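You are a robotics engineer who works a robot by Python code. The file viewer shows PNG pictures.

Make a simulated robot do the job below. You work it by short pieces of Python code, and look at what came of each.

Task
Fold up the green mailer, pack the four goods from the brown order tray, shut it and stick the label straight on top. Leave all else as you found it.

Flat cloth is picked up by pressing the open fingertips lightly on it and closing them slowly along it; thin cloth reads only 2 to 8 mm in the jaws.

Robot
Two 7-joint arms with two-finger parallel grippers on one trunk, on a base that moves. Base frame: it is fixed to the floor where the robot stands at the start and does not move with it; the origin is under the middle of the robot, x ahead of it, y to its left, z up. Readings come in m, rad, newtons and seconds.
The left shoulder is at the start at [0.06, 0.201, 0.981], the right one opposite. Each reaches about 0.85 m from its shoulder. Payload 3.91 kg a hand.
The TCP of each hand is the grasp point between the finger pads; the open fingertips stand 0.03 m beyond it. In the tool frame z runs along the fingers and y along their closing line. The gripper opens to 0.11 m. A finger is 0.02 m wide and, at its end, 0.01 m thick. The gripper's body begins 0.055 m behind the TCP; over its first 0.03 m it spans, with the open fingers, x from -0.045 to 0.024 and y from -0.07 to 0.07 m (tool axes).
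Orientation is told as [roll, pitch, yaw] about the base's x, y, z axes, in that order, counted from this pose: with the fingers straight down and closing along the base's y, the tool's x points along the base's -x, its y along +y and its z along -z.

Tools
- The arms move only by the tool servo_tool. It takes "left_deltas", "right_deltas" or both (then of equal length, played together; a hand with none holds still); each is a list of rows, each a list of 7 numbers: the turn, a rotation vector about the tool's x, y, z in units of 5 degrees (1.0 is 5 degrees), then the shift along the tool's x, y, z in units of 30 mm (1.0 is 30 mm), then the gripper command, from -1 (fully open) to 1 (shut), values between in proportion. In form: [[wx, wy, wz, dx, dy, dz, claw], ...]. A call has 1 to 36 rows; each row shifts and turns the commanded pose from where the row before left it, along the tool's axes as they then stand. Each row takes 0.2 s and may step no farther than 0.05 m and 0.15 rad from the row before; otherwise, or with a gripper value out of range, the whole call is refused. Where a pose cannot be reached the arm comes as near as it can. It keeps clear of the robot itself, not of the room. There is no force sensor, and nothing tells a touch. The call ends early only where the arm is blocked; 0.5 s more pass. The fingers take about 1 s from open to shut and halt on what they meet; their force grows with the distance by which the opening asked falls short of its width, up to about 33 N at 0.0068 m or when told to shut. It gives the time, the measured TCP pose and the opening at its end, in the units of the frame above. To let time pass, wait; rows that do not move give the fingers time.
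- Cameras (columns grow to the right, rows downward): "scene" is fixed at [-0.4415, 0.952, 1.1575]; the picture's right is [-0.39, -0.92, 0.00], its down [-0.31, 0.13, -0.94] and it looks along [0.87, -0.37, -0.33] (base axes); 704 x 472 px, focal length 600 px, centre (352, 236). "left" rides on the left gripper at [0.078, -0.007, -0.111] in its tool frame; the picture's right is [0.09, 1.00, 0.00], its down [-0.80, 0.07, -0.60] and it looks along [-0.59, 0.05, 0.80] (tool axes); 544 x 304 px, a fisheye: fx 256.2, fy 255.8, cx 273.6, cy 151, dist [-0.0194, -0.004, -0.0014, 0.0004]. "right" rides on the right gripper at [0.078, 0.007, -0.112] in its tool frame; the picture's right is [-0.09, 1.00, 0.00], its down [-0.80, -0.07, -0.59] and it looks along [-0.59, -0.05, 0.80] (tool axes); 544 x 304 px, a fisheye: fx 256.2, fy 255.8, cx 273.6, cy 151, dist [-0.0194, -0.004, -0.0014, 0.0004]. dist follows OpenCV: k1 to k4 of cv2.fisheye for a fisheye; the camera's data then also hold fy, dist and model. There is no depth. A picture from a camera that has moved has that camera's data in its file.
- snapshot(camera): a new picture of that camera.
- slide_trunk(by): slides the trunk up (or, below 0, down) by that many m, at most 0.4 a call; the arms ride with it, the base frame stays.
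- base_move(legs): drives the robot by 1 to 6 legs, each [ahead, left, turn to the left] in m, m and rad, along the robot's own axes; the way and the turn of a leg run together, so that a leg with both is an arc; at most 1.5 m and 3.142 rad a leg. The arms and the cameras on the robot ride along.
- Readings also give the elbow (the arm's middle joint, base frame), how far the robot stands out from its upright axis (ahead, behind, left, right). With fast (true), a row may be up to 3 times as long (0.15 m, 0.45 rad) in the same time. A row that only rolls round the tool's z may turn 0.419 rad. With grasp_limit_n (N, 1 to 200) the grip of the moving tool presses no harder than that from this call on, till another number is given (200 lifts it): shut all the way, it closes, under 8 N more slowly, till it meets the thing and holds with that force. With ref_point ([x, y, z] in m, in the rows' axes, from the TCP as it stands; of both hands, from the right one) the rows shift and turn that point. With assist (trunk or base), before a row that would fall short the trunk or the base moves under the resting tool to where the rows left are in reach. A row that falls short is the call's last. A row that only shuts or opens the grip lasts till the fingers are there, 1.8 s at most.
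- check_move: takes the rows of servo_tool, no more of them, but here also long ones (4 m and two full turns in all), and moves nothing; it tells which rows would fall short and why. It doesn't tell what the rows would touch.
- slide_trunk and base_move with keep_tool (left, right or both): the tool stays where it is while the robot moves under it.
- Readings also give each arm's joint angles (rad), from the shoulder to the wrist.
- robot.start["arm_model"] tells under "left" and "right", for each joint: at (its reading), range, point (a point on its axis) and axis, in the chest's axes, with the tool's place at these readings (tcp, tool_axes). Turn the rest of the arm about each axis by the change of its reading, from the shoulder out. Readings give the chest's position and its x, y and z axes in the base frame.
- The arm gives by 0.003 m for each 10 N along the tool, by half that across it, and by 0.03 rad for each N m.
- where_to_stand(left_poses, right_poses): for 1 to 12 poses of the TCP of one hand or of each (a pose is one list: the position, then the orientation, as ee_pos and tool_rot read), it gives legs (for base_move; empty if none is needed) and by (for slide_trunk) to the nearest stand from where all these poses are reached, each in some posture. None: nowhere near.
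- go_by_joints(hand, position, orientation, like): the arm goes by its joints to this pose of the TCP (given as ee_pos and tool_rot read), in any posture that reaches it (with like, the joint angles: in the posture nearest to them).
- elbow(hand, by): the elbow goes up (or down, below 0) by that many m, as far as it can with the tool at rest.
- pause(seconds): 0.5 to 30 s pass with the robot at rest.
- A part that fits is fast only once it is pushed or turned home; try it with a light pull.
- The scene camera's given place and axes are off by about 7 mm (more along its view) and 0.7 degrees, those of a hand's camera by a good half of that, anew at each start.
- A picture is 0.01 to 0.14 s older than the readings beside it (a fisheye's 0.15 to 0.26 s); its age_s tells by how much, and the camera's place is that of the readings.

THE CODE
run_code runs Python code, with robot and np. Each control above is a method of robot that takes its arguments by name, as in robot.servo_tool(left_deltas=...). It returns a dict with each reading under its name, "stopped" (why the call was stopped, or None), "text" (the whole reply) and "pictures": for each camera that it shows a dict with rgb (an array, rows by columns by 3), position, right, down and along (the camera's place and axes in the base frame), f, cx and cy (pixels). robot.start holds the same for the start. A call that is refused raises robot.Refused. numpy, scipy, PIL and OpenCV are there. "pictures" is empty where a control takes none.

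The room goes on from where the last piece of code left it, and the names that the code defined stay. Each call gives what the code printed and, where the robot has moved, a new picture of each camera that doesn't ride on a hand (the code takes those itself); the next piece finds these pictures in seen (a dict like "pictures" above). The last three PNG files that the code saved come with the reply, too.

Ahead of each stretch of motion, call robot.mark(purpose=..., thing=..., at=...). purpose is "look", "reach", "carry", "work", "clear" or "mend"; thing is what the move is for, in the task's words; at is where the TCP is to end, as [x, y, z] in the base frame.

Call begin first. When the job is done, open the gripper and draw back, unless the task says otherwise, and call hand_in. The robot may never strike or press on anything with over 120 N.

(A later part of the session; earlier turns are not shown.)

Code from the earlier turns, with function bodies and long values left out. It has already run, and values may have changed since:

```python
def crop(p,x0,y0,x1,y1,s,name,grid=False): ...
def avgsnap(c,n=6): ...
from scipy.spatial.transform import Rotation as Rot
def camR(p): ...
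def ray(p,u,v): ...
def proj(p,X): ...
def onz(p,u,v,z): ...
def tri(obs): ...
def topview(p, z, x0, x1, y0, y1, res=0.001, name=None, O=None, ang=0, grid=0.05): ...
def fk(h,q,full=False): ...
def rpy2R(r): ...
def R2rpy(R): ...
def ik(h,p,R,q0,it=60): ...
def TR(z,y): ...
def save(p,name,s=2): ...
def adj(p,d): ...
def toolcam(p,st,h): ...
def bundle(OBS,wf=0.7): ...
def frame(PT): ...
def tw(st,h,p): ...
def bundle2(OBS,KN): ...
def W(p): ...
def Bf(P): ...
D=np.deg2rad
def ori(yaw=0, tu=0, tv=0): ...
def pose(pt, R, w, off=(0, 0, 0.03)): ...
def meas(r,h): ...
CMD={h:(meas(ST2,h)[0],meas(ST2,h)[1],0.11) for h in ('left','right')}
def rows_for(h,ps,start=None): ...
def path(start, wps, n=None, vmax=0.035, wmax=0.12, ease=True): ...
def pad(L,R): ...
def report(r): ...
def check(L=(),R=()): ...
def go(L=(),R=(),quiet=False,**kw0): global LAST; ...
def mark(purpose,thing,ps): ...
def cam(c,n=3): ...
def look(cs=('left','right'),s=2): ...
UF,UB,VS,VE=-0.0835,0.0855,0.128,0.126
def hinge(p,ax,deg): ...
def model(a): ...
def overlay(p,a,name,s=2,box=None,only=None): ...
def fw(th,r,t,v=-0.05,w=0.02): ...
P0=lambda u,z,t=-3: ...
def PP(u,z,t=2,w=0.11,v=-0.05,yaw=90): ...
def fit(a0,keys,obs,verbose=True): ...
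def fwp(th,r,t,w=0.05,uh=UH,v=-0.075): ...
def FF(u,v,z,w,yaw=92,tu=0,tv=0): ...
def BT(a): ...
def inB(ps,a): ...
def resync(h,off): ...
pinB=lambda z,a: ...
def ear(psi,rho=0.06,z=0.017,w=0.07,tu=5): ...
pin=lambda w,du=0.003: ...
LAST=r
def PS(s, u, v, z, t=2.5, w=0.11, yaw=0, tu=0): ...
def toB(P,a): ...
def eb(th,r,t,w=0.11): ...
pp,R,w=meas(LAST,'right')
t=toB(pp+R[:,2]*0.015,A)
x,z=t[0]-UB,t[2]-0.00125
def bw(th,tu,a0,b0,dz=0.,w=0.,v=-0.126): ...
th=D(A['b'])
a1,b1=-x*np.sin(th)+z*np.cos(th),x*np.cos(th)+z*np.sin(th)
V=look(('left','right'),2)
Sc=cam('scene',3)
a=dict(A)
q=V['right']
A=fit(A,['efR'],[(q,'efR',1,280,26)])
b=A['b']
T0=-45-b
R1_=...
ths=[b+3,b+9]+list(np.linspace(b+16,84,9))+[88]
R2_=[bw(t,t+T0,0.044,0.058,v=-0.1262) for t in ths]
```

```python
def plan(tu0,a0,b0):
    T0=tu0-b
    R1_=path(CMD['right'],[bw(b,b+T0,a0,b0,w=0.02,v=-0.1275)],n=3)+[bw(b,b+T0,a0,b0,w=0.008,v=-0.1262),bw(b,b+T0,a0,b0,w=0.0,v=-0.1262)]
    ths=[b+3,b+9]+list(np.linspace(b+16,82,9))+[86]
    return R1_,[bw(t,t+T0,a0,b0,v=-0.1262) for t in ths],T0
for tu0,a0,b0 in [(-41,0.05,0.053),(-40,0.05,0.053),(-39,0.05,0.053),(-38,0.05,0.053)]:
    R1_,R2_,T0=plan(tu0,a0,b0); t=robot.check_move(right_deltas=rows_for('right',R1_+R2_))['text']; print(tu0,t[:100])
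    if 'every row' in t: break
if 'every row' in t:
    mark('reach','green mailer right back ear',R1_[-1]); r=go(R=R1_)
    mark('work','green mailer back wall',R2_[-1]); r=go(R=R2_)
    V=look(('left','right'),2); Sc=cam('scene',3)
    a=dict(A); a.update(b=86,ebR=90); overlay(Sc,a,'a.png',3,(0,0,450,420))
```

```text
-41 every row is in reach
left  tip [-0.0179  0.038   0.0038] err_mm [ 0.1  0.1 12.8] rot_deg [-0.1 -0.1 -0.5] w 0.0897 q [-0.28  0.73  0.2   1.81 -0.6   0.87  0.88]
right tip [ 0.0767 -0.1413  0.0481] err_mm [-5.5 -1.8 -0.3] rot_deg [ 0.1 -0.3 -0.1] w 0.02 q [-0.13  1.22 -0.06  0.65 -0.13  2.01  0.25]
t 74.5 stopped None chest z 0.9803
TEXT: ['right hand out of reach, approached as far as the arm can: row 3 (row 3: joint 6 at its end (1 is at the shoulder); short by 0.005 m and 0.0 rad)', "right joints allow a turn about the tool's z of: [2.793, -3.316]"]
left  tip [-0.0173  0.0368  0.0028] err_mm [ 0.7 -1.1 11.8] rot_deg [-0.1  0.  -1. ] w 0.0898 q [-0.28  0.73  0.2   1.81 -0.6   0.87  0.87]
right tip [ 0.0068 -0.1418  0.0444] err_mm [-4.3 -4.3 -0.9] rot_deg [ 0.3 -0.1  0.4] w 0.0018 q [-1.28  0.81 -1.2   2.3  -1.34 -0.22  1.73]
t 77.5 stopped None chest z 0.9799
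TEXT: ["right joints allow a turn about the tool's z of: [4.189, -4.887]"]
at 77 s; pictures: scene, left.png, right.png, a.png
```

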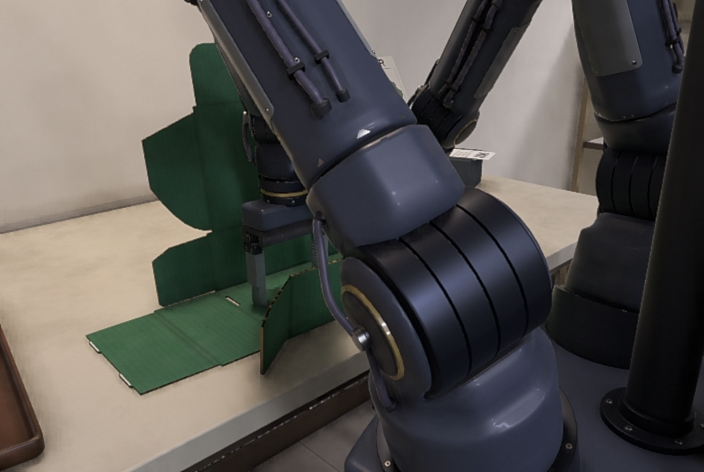

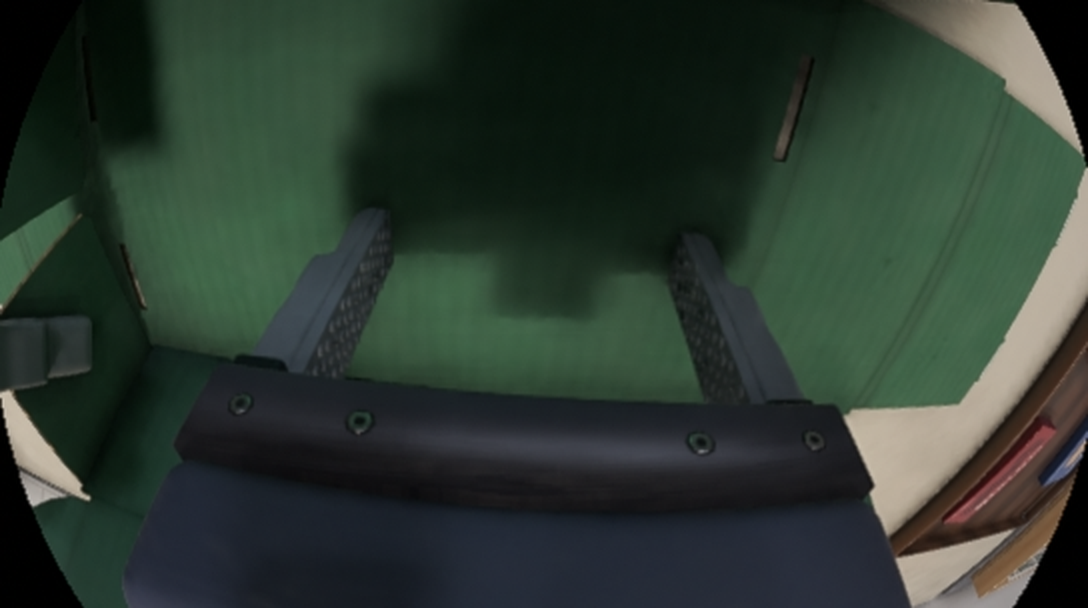

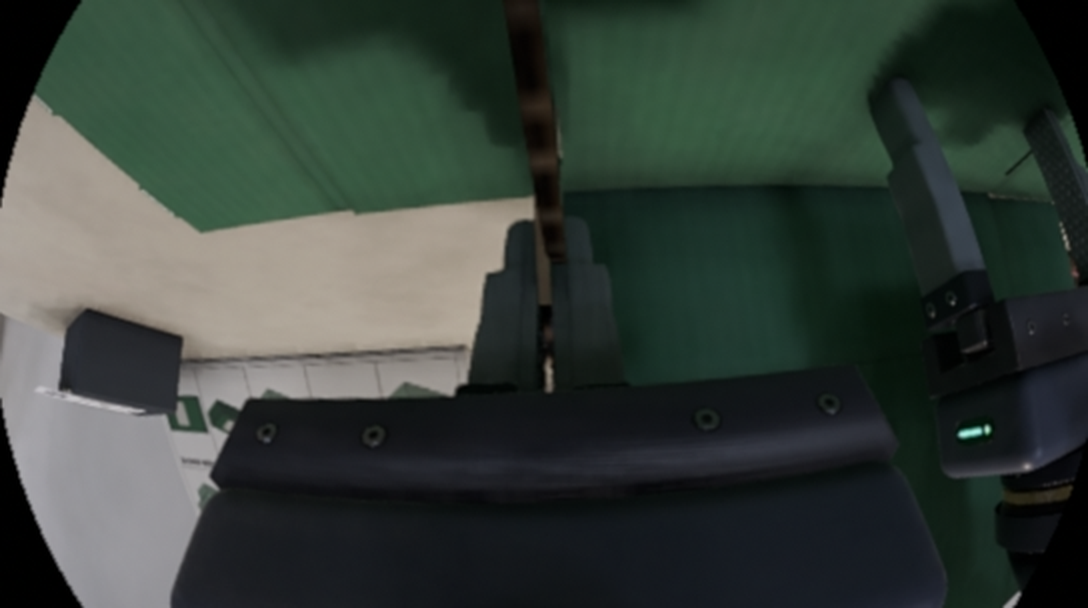

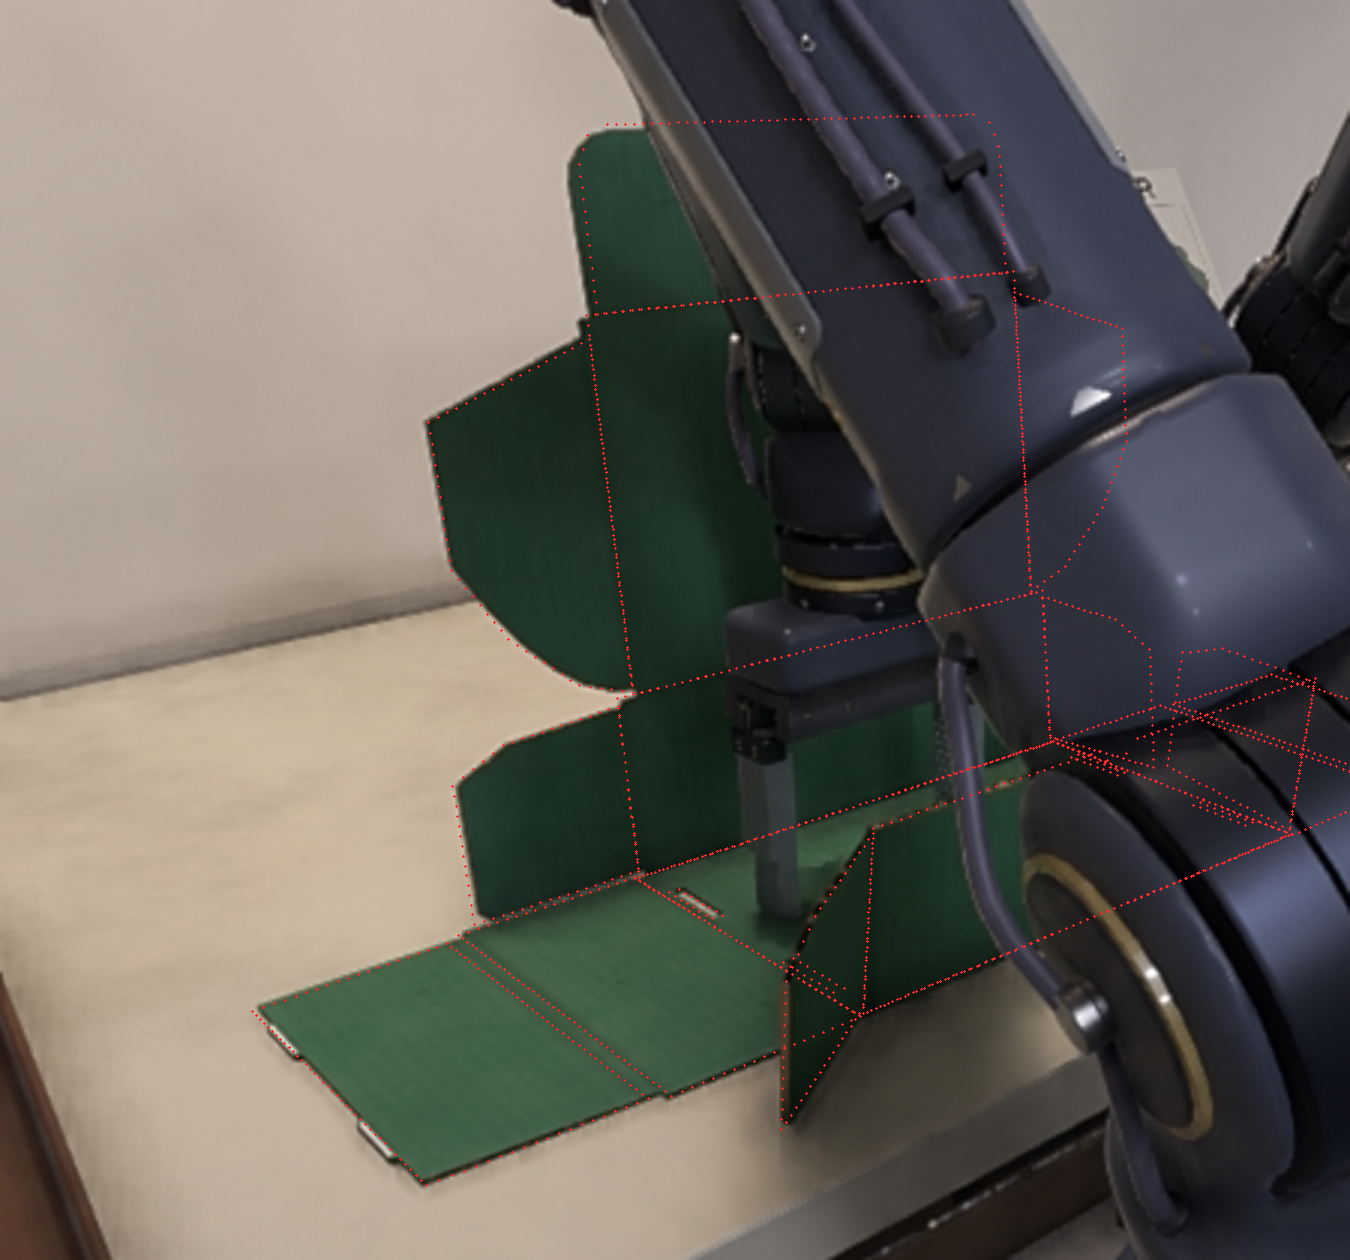

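```python
p=V['left']; q=V['right']
A.update(b=85,ebR=90)
A=fit(A,['du','dv','yaw'],[(p,'slotRF',None,44,38.5),(p,'slotRB',None,66,138),(p,'slotLF',None,396.5,54),(p,'iL',2,479,201.5),(q,'iR',2,99.5,115.5),(Sc,'iL',1,141.2,394.8),(Sc,'iL',2,85.2,334.8)])
A=fit(A,['b'],[(Sc,'dL',4,141.2,140.2),(Sc,'ebL',2,152,261),(Sc,'lid',2,192.8,106.5)])
resync('right',np.array([-0.0045,-0.003,0.]))
def rotB(ps,deg,pt,ax,a=None):
    R,t=BT(a or A); c=R@np.array(pt,float)+t; M=Rot.from_rotvec(R@np.array(ax,float)*D(deg)).as_matrix()
    return (c+M@(ps[0]-c),M@ps[1],ps[2])
def sh(ps,d,w=None): return (ps[0]+np.array(d,float),ps[1],ps[2] if w is None else w)
c=CMD['right']; db=91.5-A['b']
Rp=[rotB(c,db/2,(UB,0,0.001),(0,-1,0)),sh(rotB(c,db,(UB,0,0.001),(0,-1,0)),[0,0,-0.002]),sh(rotB(c,db,(UB,0,0.001),(0,-1,0)),[0.001,0,-0.007])]
print(LAST['right_elbow'],Bf(LAST['right_elbow']),Bf(LAST['left_elbow']))
mark('work','green mailer back wall',Rp[-1]); r=go(R=Rp)
V=look(('left','right'),2); Sc=cam('scene',3)
a=dict(A); a.update(b=91); overlay(Sc,a,'a.png',3,(0,0,450,420))
```

```text
{'du': -0.0351, 'dv': -0.0126, 'yaw': -2.5877} res [ 1.2  0.7  1.4 -0.1 -0.2 -1.1 -0.1 -0.6 -0.  -1.2 -0.4 -2.2  0.6 -0.5]
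{'b': 82.9207} res [ 0.  -1.  -0.5 -1.4  0.1 -2.3]
[0.0305, 0.5297, 1.2821] [-0.3106 -0.0673  0.4821] [-0.1701  0.2206  0.4385]
left  tip [-0.0173  0.0367  0.0028] err_mm [ 0.5 -1.2 11.8] rot_deg [-0.1 -0.3 -1. ] w 0.0898 q [-0.28  0.74  0.2   1.8  -0.61  0.87  0.87]
right tip [ 0.0009 -0.1408  0.0397] err_mm [-0.6 -0.4  7.4] rot_deg [ 0.2 -0.6 -0. ] w 0.0018 q [-1.39  1.16 -1.35  2.41 -0.81 -0.55  1.45]
t 78.4 stopped None chest z 0.9814
TEXT: ["right joints allow a turn about the tool's z of: [3.84, -1.047]"]
at 78 s; pictures: scene, left.png, right.png, a.png
```

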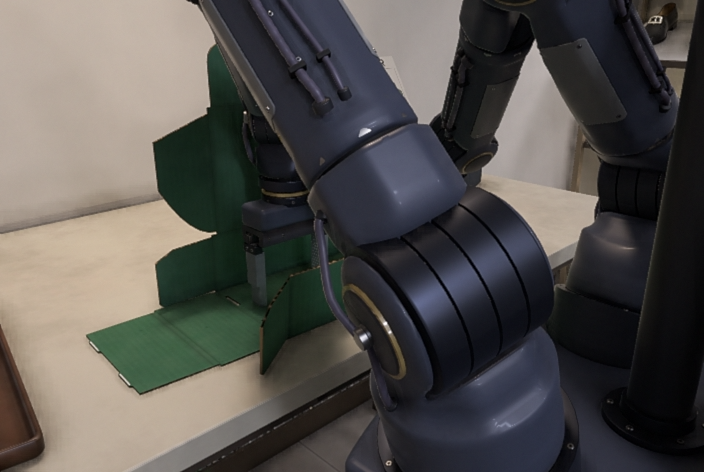

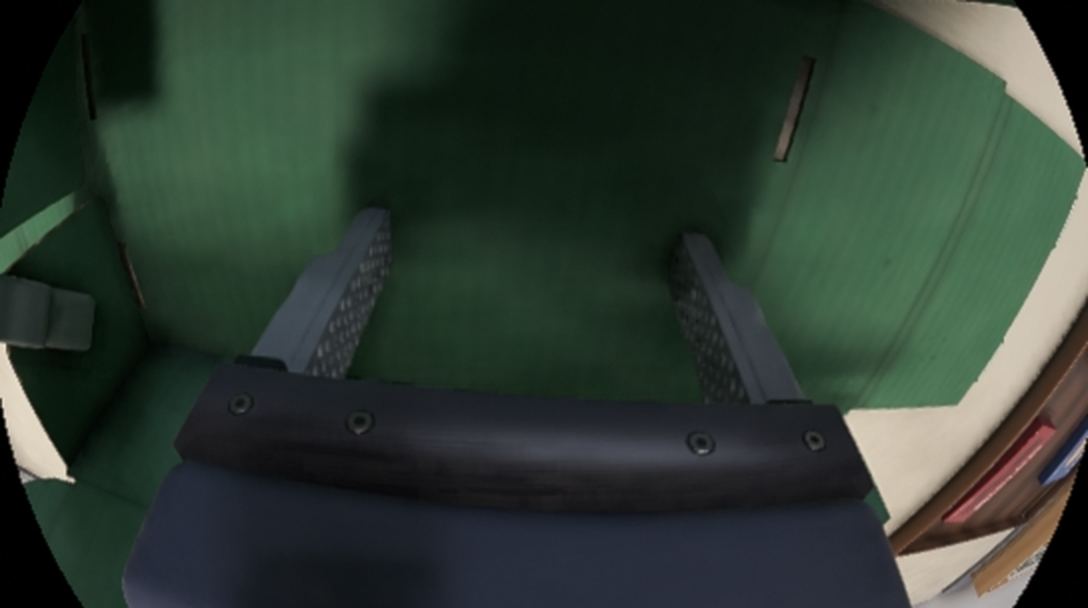

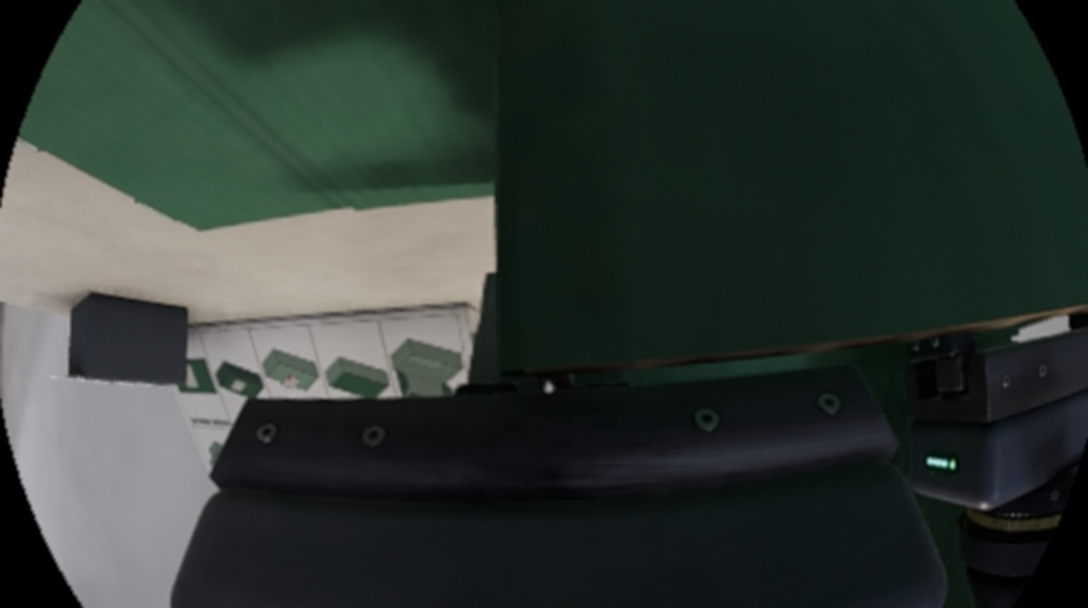

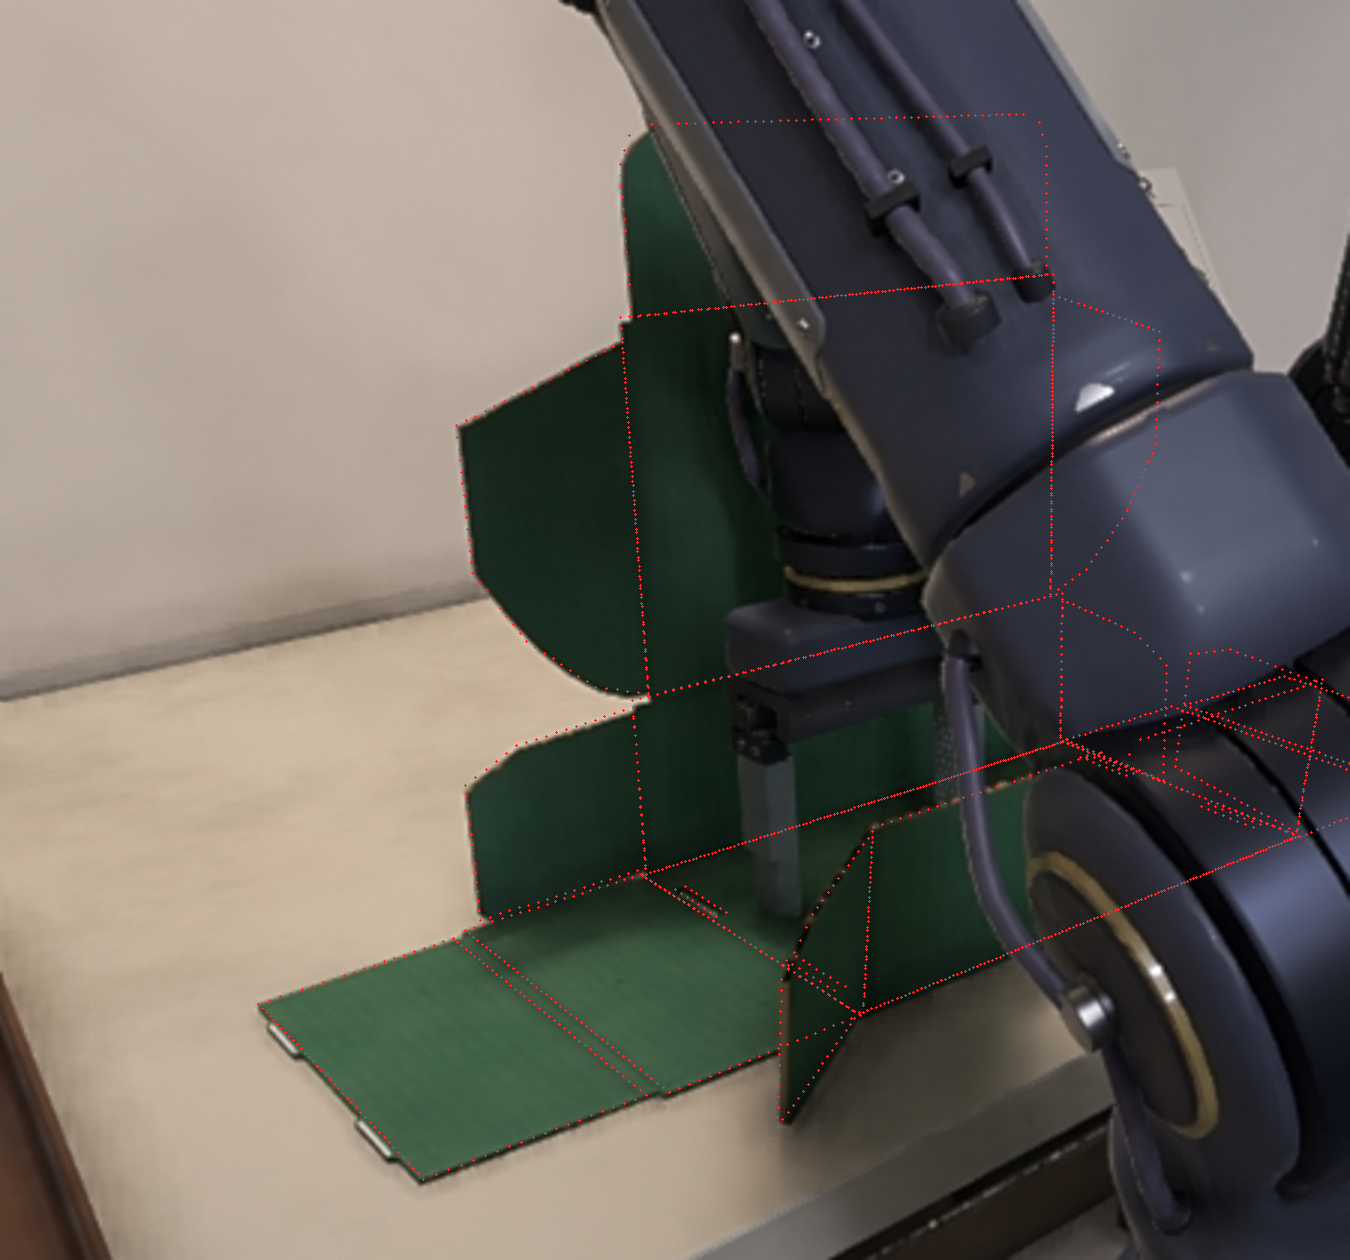

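```python
A.update(b=91)
def go(L=(),R=(),quiet=False,**kw0):
    global LAST
    L,R=pad(list(L),list(R)); n=max(len(L),len(R))
    for i in range(0,n,36):
        kw=dict(kw0)
        if L: kw['left_deltas']=rows_for('left',L[i:i+36])
        if R: kw['right_deltas']=rows_for('right',R[i:i+36])
        r=robot.servo_tool(**kw); LAST=r
        if L: CMD['left']=L[i:i+36][-1]
        if R: CMD['right']=R[i:i+36][-1]
        if r['stopped'] or 'out of reach' in r['text'] or 'short' in r['text']:
            report(r); raise RuntimeError('fell short or stopped')
    if not quiet: report(r)
    return r
def err(h): return (meas(LAST,h)[0]-CMD[h][0])*1000
def TP(u,v,z,w=0.,yaw=0,tu=0,tv=0): return inB(pose((u,v,z),ori(yaw,tu,tv),w),A)
def efl(psi,rho=0.06,z=0.016,tu=6,yaw=-25,tv=0): return TP(UF+rho*np.sin(D(psi)),VE+rho*np.cos(D(psi)),z,0.,yaw,tu,tv)
c=CMD['left']
L1_=path(c,[sh(c,[-0.003,0.003,0.05],0.07),TP(-0.02,0.07,0.108,0.03,-8,2),efl(-68,0.062,z=0.108),efl(-66,0.062,z=0.06),efl(-60,z=0.017)],vmax=0.035)
L2_=[efl(p) for p in (-46,-30,-14,2,16)]
L3_=[efl(32),efl(52,tv=-2,yaw=-20),efl(74,0.059,tu=4,tv=-4,yaw=-15),efl(96,0.058,tu=2,tv=-4,yaw=-10),efl(116,0.058,tu=0,tv=-3,yaw=-5),efl(134,0.06,tu=-2,tv=-2,yaw=0),efl(146,0.062,tu=-2,tv=0,yaw=0)]
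check(L1_+L2_+L3_)
```

```text
25 rows: every row is in reach
at 78 s; pictures: scene
```

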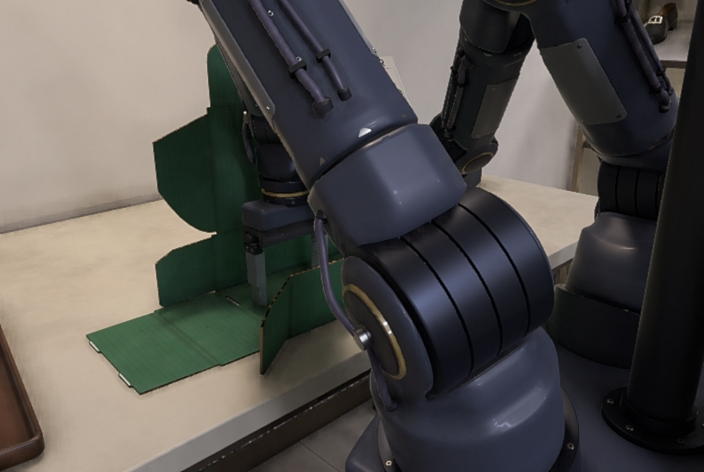

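```python
mark('reach','green mailer left front ear',L1_[-1]); r=go(L1_,quiet=True); print(err('left'),err('right'))
mark('work','green mailer left front ear',L3_[-1]); r=go(L2_)
V=look(('left',),2); Sc=cam('scene',3)
a=dict(A); a.update(efL=28,f=85); overlay(Sc,a,'a.png',3,(0,100,450,420))
```

```text
[ 2.4295  2.2464 -0.8357] [-0.671  -0.1568  7.3935]
left  tip [-0.0909  0.1744  0.0148] err_mm [ 2.8  0.6 -1.2] rot_deg [-0.   0.1 -0.3] w 0.0 q [ 0.    0.33  0.18  2.26 -0.73  0.64  0.26]
right tip [ 0.0009 -0.1405  0.0398] err_mm [-0.7 -0.   7.4] rot_deg [ 0.2 -0.8 -0.1] w 0.0018 q [-1.4   1.16 -1.35  2.42 -0.81 -0.55  1.45]
t 83.5 stopped None chest z 0.981
TEXT: ["left joints allow a turn about the tool's z of: [3.665, -3.665]"]
at 84 s; pictures: scene, left.png, a.png
```

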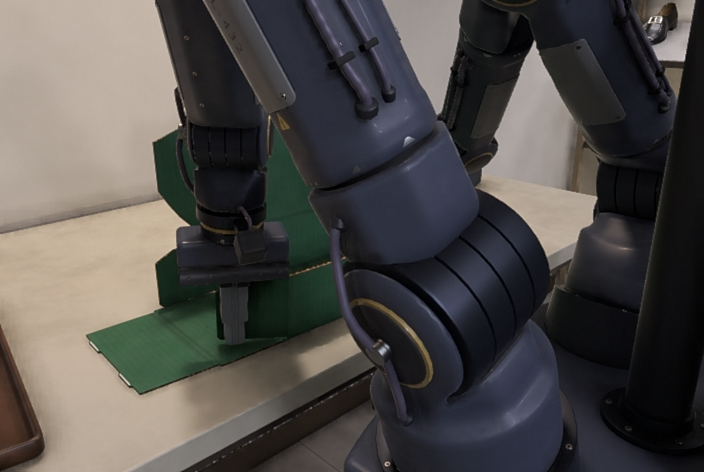

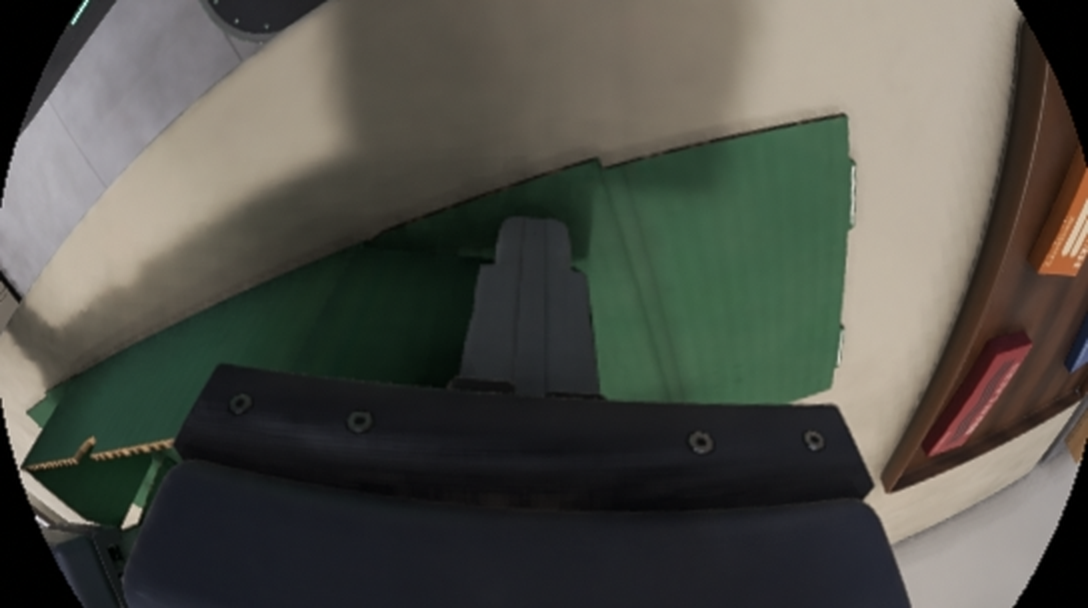

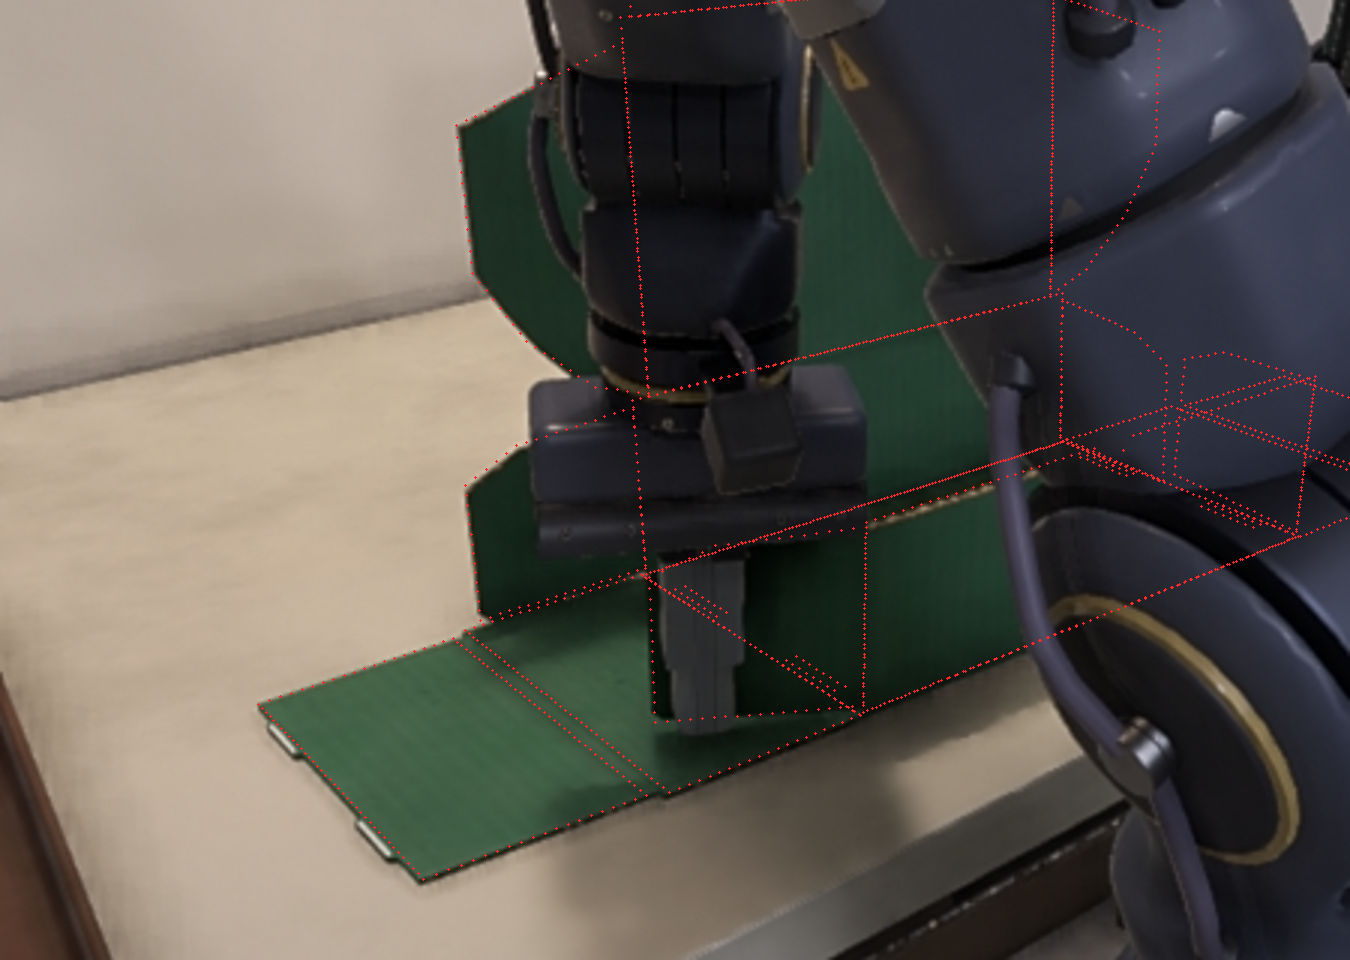

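```python
resync('left',np.array([0.002,0.0015,-0.001]))
def boxpts(x,y,z,st=0.005):
    g=[np.linspace(a,b,max(2,int(np.ceil((b-a)/st))+1)) for a,b in (x,y,z)]
    P=np.stack(np.meshgrid(*g,indexing='ij'),-1).reshape(-1,3)
    m=np.zeros(len(P),bool)
    for k,(a,b) in enumerate((x,y,z)): m|=np.isclose(P[:,k],a)|np.isclose(P[:,k],b)
    return P[m]
def cyl(r,z0,z1):
    t=np.linspace(0,2*np.pi,36,endpoint=False); return np.array([(r*np.cos(a),r*np.sin(a),z) for a in t for z in np.arange(z0,z1+1e-6,0.01)])
_c=boxpts((-.017,.017),(-.017,.017),(-.032,0))@np.array([[0,1,0],[-.8,0,-.6],[-.6,0,.8]])+[0.078,0,-0.111]
HB_={'body':np.r_[boxpts((-.045,.024),(-.06,.06),(-.105,-.055))],'wrist':np.r_[cyl(.04,-.16,-.105),cyl(.055,-.26,-.16)],'cam':np.r_[_c,boxpts((.03,.07),(-.015,.015),(-.13,-.115))]}
def handparts(ps):
    p,R,w=ps; o=dict(HB_)
    for n,s in (('f+',1),('f-',-1)):
        o[n]=np.r_[boxpts((-.01,.01),(w/2,w/2+.01),(.002,.03),.0025),boxpts((-.01,.01),(w/2,w/2+.014),(-.07,.002),.0035)]*[1,s,1]
    return {k:v@R.T+p for k,v in o.items()}
def dpoly(P,Q):
    n=np.cross(Q[1]-Q[0],Q[-1]-Q[0]); n/=np.linalg.norm(n); e1=(Q[1]-Q[0])/np.linalg.norm(Q[1]-Q[0]); e2=np.cross(n,e1)
    q=np.c_[(Q-Q[0])@e1,(Q-Q[0])@e2]; p=np.c_[(P-Q[0])@e1,(P-Q[0])@e2]; h=(P-Q[0])@n
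    d=np.full(len(P),9.); ins=np.zeros(len(P),bool)
    for a,b in zip(q,np.roll(q,-1,0)):
        t=np.clip((p-a)@(b-a)/((b-a)@(b-a)),0,1); d=np.minimum(d,np.linalg.norm(p-a-t[:,None]*(b-a),axis=1))
        ins^=((a[1]>p[:,1])!=(b[1]>p[:,1]))&(p[:,0]<(b[0]-a[0])*(p[:,1]-a[1])/(b[1]-a[1]+1e-12)+a[0])
    d[ins]=0; return np.hypot(d,h)-0.00125
def clear(ps_list,a,skip=(),lim=0.008,other=None):
    from scipy.spatial import cKDTree
    for i,ps in enumerate(ps_list):
        M=model(a[i] if isinstance(a,list) else a); H=handparts(ps); out=[]
        for k,P in H.items():
            if P[:,2].min()<lim: out.append(f'{k}/table {P[:,2].min()*1000:.0f}')
            for n,Q in M.items():
                if n.startswith('slot') or n in skip or Q[:,2].max()<0.004: continue
                d=dpoly(P,Q).min()
                if d<lim: out.append(f'{k}/{n} {d*1000:.0f}')
        if other is not None:
            O=np.concatenate(list(handparts(other[i] if isinstance(other,list) else other).values())); d=cKDTree(O).query(np.concatenate(list(H.values())))[0].min()
            if d<0.03: out.append(f'otherhand {d*1000:.0f}')
        if out: print(i,(ps[0]+ps[1][:,2]*0.03).round(3),', '.join(out))
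def ebl(psi,rho=0.06,z=0.03):
    tv=np.interp(psi,[20,50,80,110,140],[-50,-40,-25,-12,-3]); tu=np.interp(psi,[20,80,110,140],[0,10,16,19])
    return TP(UB-rho*np.sin(D(psi)),VE+rho*np.cos(D(psi)),z,0.,0,tu,tv)
L4_=path(L3_[-1],[efl(132,0.064,z=0.06,tu=0,yaw=0),efl(115,0.066,z=0.108,tu=0,yaw=0,tv=-8),TP(0.03,0.225,0.10,tv=-35),TP(0.10,0.235,0.05,tv=-50),TP(0.111,0.21,0.033,tv=-50),ebl(-22)],vmax=0.035)
L5_=[ebl(p) for p in (-8,8,26,46,66,86,106,124,138,146)]
a=dict(A); a.update(efL=85,f=82,efR=92)
clear(L4_,a,skip=('efL',),other=CMD['right']); print('--'); clear(L5_,a,skip=('ebL',),other=CMD['right'])
check(L3_+L4_[:25]); print(len(L4_))
```

```text
--
3 [0.015 0.153 0.03 ] body/dL 1
21 rows: every row is in reach
14
at 84 s; pictures: scene
```

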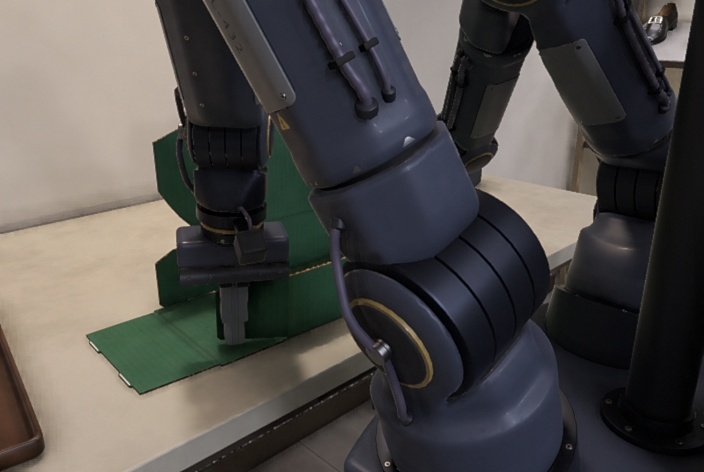

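```python
def ebl(psi,rho=0.06,z=0.03):
    tv=np.interp(psi,[20,50,80,110,140],[-50,-45,-28,-12,-3]); tu=np.interp(psi,[10,50,80,110,140],[0,10,13,17,20])
    return TP(UB-rho*np.sin(D(psi)),VE+rho*np.cos(D(psi)),z,0.,0,tu,tv)
ps_=(-8,8,24,41,58,75,92,109,125,138,146)
L5_=[ebl(p) for p in ps_]
clear(L5_,[dict(a,ebL=p+14) for p in ps_],other=CMD['right'])
mark('work','green mailer left front ear',L3_[-1]); r=go(L3_+[L3_[-1]]*2)
V1=look(('left',),2)
mark('reach','green mailer left back ear',L4_[-1]); r=go(L4_)
V=look(('left',),2); Sc=cam('scene',3); save(V1['left'],'b.png')
overlay(Sc,a,'a.png',3,(0,100,450,420))
```

```text
0 [0.067 0.168 0.03 ] f+/ebL 4, f-/ebL 3
1 [0.05  0.169 0.03 ] f+/ebL 4, f-/ebL 2
2 [0.034 0.165 0.03 ] f+/ebL 6, f-/ebL 2
3 [0.019 0.156 0.03 ] f+/ebL 7, f-/ebL 1
4 [0.007 0.143 0.03 ] f-/ebL 2
5 [-0.001  0.128  0.03 ] f-/ebL 3
6 [-0.004  0.11   0.03 ] f-/ebL 2
7 [-0.002  0.092  0.03 ] f-/ebL 0
8 [0.005 0.077 0.03 ] f+/ebL 6, f-/ebL -1
9 [0.014 0.067 0.03 ] f+/ebL 5, f-/ebL -0
10 [0.02  0.061 0.03 ] f+/ebL 4, f-/ebL 1
left  tip [-0.0801  0.0623  0.016 ] err_mm [ 0.2 -1.8  0. ] rot_deg [-0.1 -0.3  0.2] w 0.0 q [-0.29  0.57  0.19  2.02 -0.56  0.83  0.85]
right tip [ 0.0009 -0.1406  0.0398] err_mm [-0.7 -0.   7.4] rot_deg [ 0.2 -0.8 -0.2] w 0.0018 q [-1.4   1.15 -1.35  2.42 -0.81 -0.54  1.45]
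t 86.1 stopped None chest z 0.9806
TEXT: ["left joints allow a turn about the tool's z of: [4.363, -2.618]"]
left  tip [0.0818 0.1642 0.0307] err_mm [0.8 0.2 0.7] rot_deg [-0.   0.1  0.1] w 0.0 q [ 0.48  0.83  0.33  1.4   0.28  1.13 -0.42]
right tip [ 0.001  -0.1405  0.0398] err_mm [-0.7  0.1  7.4] rot_deg [ 0.2 -0.8 -0.2] w 0.0018 q [-1.4   1.16 -1.35  2.42 -0.81 -0.55  1.45]
t 89.5 stopped None chest z 0.9803
TEXT: ["left joints allow a turn about the tool's z of: [3.316, -3.84]"]
at 90 s; pictures: scene, left.png, b.png, a.png
```

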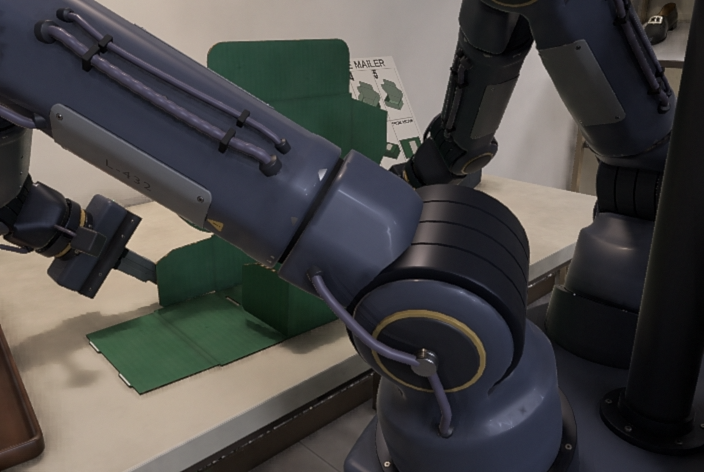

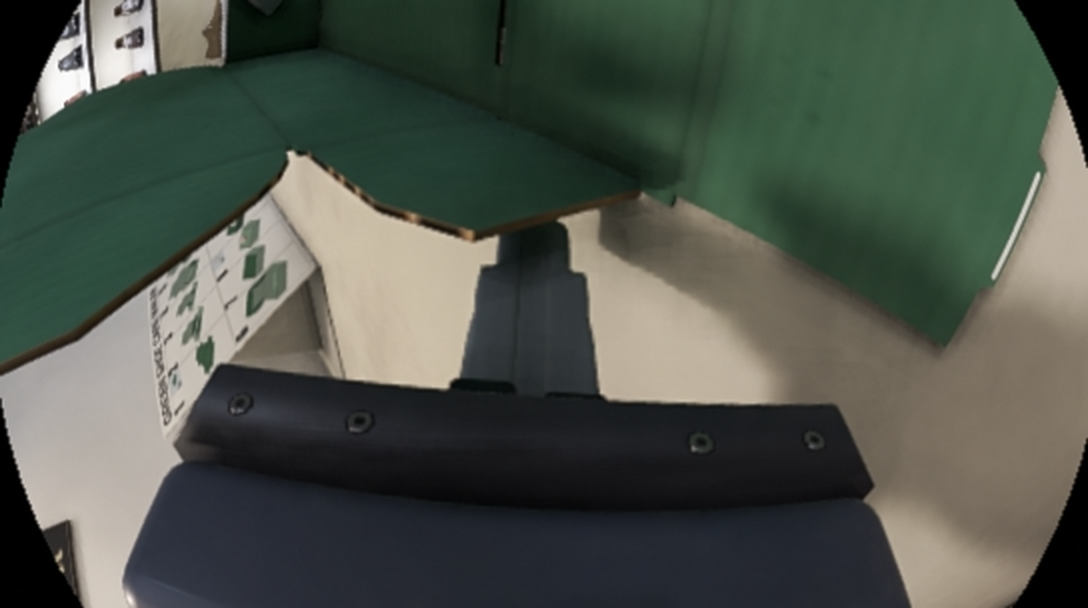

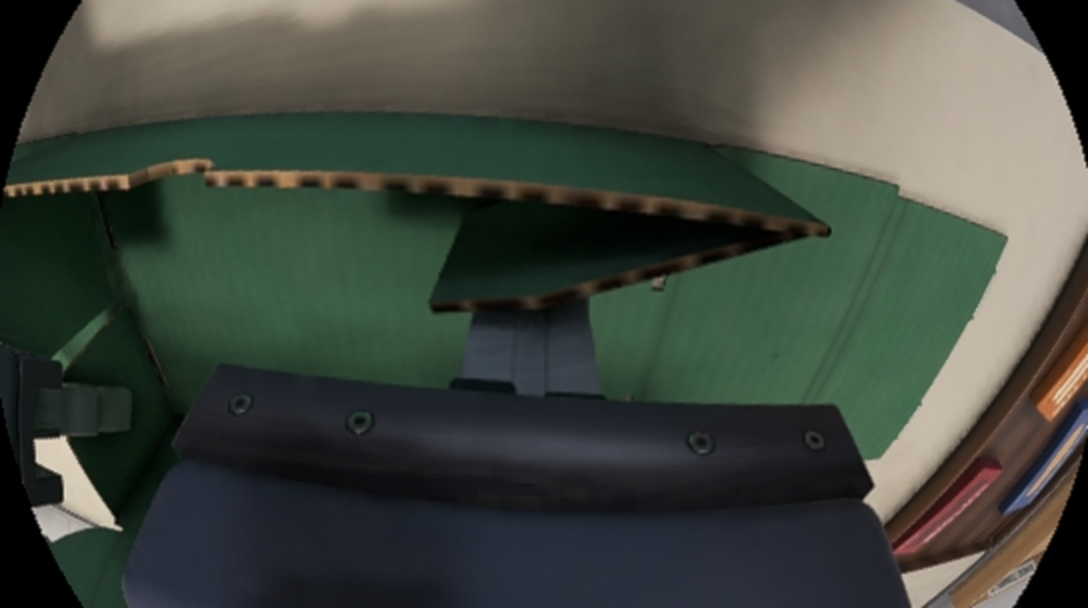

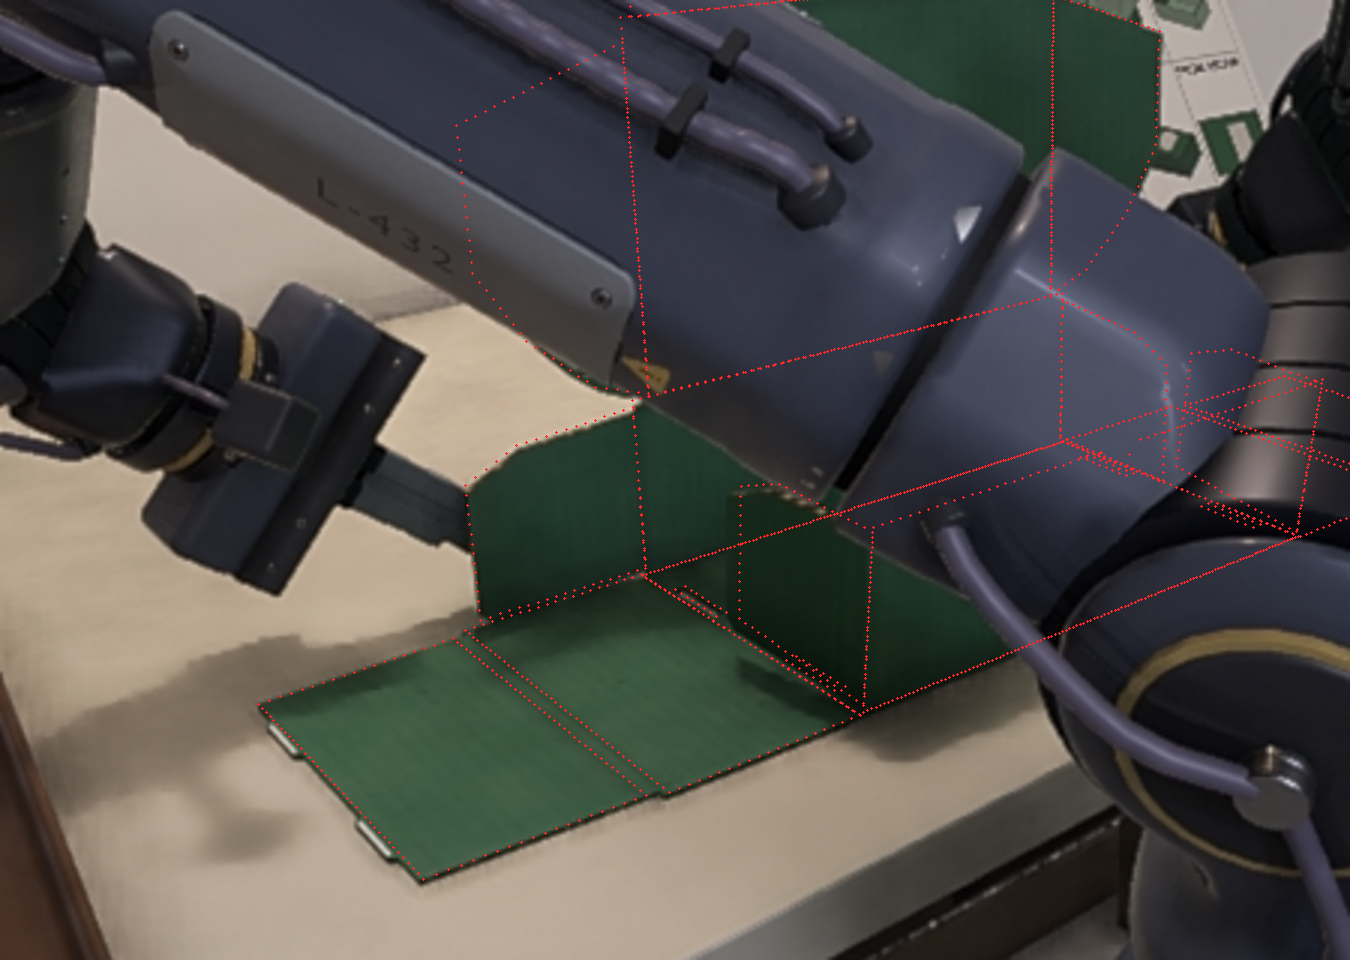

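```python
A.update(efL=80,f=82,efR=92)
mark('work','green mailer left back ear',L5_[-1]); r=go(L5_[:3],quiet=True); print(err('left'),err('right'))
Sc=cam('scene',1); overlay(Sc,dict(A,ebL=36),'b.png',3,(0,100,450,420))
pt=proj(Sc,model(A)['iL'][1])[0]
g=Sc['rgb'].astype(int); gm=(g[...,1]>g[...,0]+12); ys,xs=np.nonzero(gm[370:410,110:190]); k=np.argmax(ys); print('corner',xs[k]+110,ys[k]+370,pt)
if np.abs(err('left')).max()<2.5 and abs(ys[k]+370-pt[1])<3:
    r=go(L5_[3:]+[L5_[-1]]*2)
V=look(('left',),2); Sc=cam('scene',3); overlay(Sc,dict(A,ebL=158),'a.png',3,(0,100,450,420))
```

```text
[-1.593  -1.0047 -0.9133] [-0.7525  0.1944  7.3935]
corner 139 392 [140.7878 392.5589]
Traceback (most recent call last):
  File "code59", line 8, in <module>
    r=go(L5_[3:]+[L5_[-1]]*2)
  File "code55", line 10, in go
    r=robot.servo_tool(**kw); LAST=r
Refused: row 3 steps farther than a row can; nothing moved
at 91 s; pictures: scene, b.png
```

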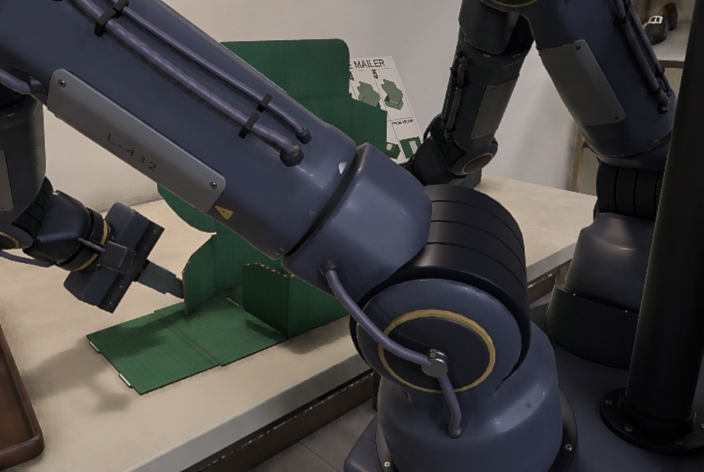

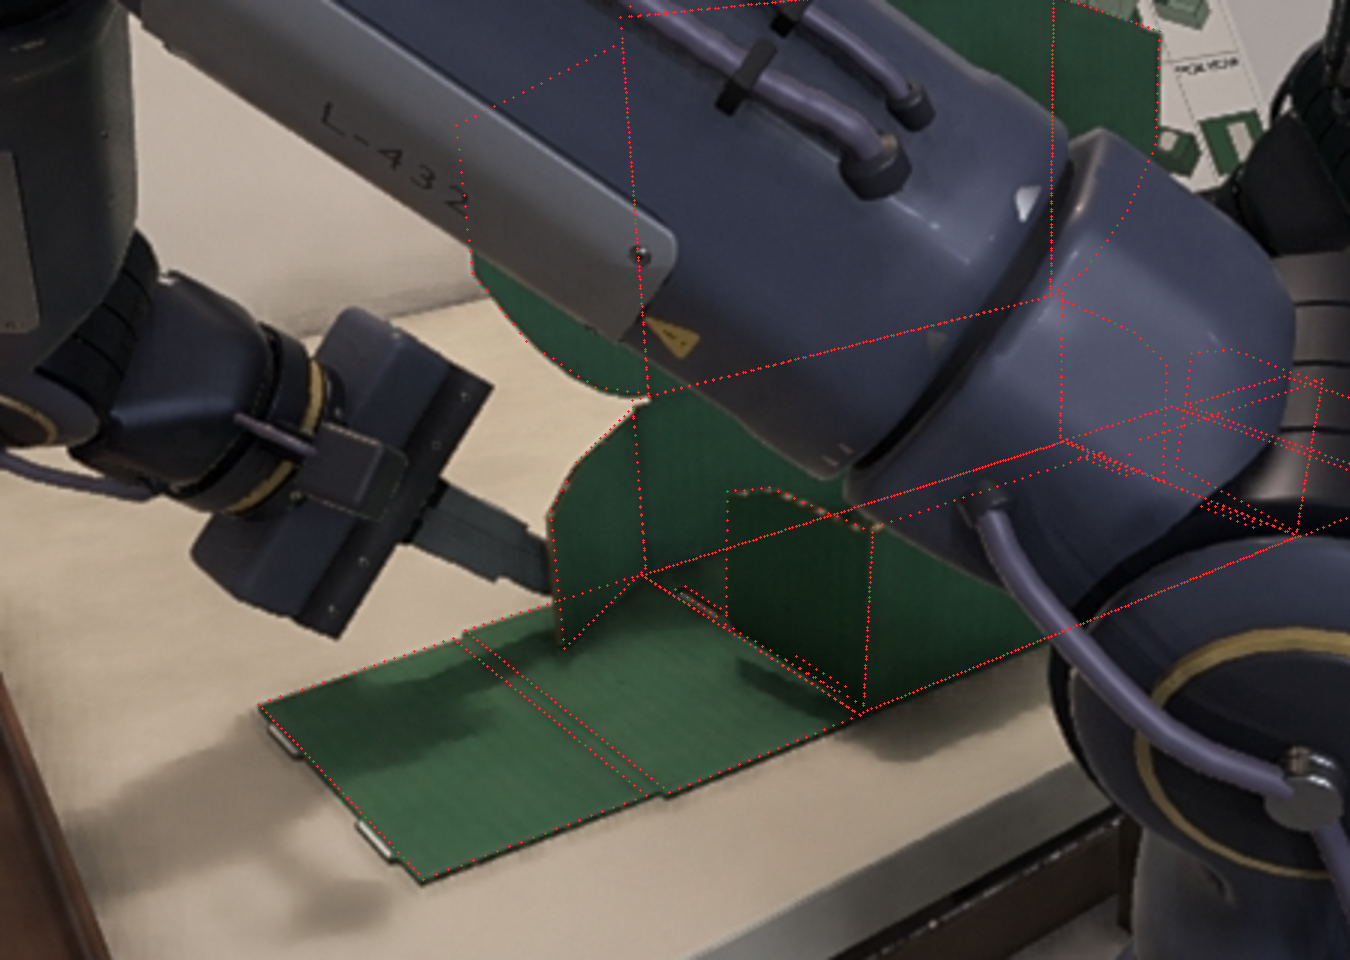

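```python
def subdiv(h,ps):
    # number of sub-rows each row needs
    out=[]; a=CMD[h]
    for b_ in ps:
        out.append(max(1,int(np.ceil(max(np.linalg.norm(b_[0]-a[0])/0.048,Rot.from_matrix(a[1].T@b_[1]).magnitude()/0.146))))); a=b_
    return out
def fine(L,R):
    L,R=pad(list(L),list(R)); ks=np.max([subdiv(h,P) for h,P in (('left',L),('right',R)) if P],0); res=[]
    for h,P in (('left',L),('right',R)):
        o=[]; a=CMD[h]
        for b_,k in zip(P,ks):
            o+=[b_] if k==1 else path(a,[b_],n=int(k),ease=False); a=b_
        res.append(o)
    return res
_go=go; _check=check
def go(L=(),R=(),**kw): return _go(*fine(L,R),**kw)
def check(L=(),R=()): return _check(*fine(L,R))
L5b=[ebl(p) for p in (39,53,66,79,92,106,120,133,142,146,146,146)]
mark('work','green mailer left back ear',L5b[-1]); r=go(L5b)
V=look(('left',),2); save(V['left'],'b.png')
c=CMD['left']
L6=path(c,[TP(0.034,0.088,0.06,tu=18,tv=-2),TP(0.022,0.11,0.108,0.02,tu=10,tv=-3),TP(0.012,0.20,0.105,0.08,tv=-3),PS(1,0.012,0.3055,0.04),PS(1,0.012,0.3055,0.006)],vmax=0.035)+[PS(1,0.012,0.305,-0.001)]
A.update(ebL=82); clear(L6,A,skip=('ebL',),lim=0.006)
mark('reach','green mailer left side flap',L6[-1]); r=go(L6)
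V=look(('left',),2); Sc=cam('scene',3); overlay(Sc,A,'a.png',3,(0,100,450,420)); crop(V['left'],310,80,410,180,9,'c.png',10)
```

```text
left  tip [0.0195 0.0599 0.031 ] err_mm [-0.7 -1.4  1. ] rot_deg [ 0.1  0.  -0. ] w 0.0 q [-0.73  0.6  -0.41  1.99 -0.41  0.4   0.66]
right tip [ 0.0006 -0.1406  0.0396] err_mm [-1.  -0.   7.2] rot_deg [ 0.2 -0.8 -0.4] w 0.0018 q [-1.4   1.16 -1.35  2.42 -0.81 -0.54  1.45]
t 93.0 stopped None chest z 0.9811
TEXT: ["left joints allow a turn about the tool's z of: [4.189, -1.047]"]
10 [-0.012  0.237  0.008] f+/table 6
11 [-0.012  0.237  0.001] f+/table -1, f-/table 4
left  tip [-0.0119  0.2364  0.0028] err_mm [-0.  -0.1  1.4] rot_deg [-0.1  0.1  0.1] w 0.1072 q [-0.22  0.52 -0.37  1.88 -0.18  0.74 -0.03]
right tip [ 0.0006 -0.1406  0.0396] err_mm [-1.  -0.   7.2] rot_deg [ 0.2 -0.8 -0.3] w 0.0018 q [-1.4   1.16 -1.35  2.42 -0.81 -0.54  1.45]
t 95.7 stopped None chest z 0.9812
TEXT: ["left joints allow a turn about the tool's z of: [3.665, -4.014]"]
at 96 s; pictures: scene, left.png, a.png, c.png
```

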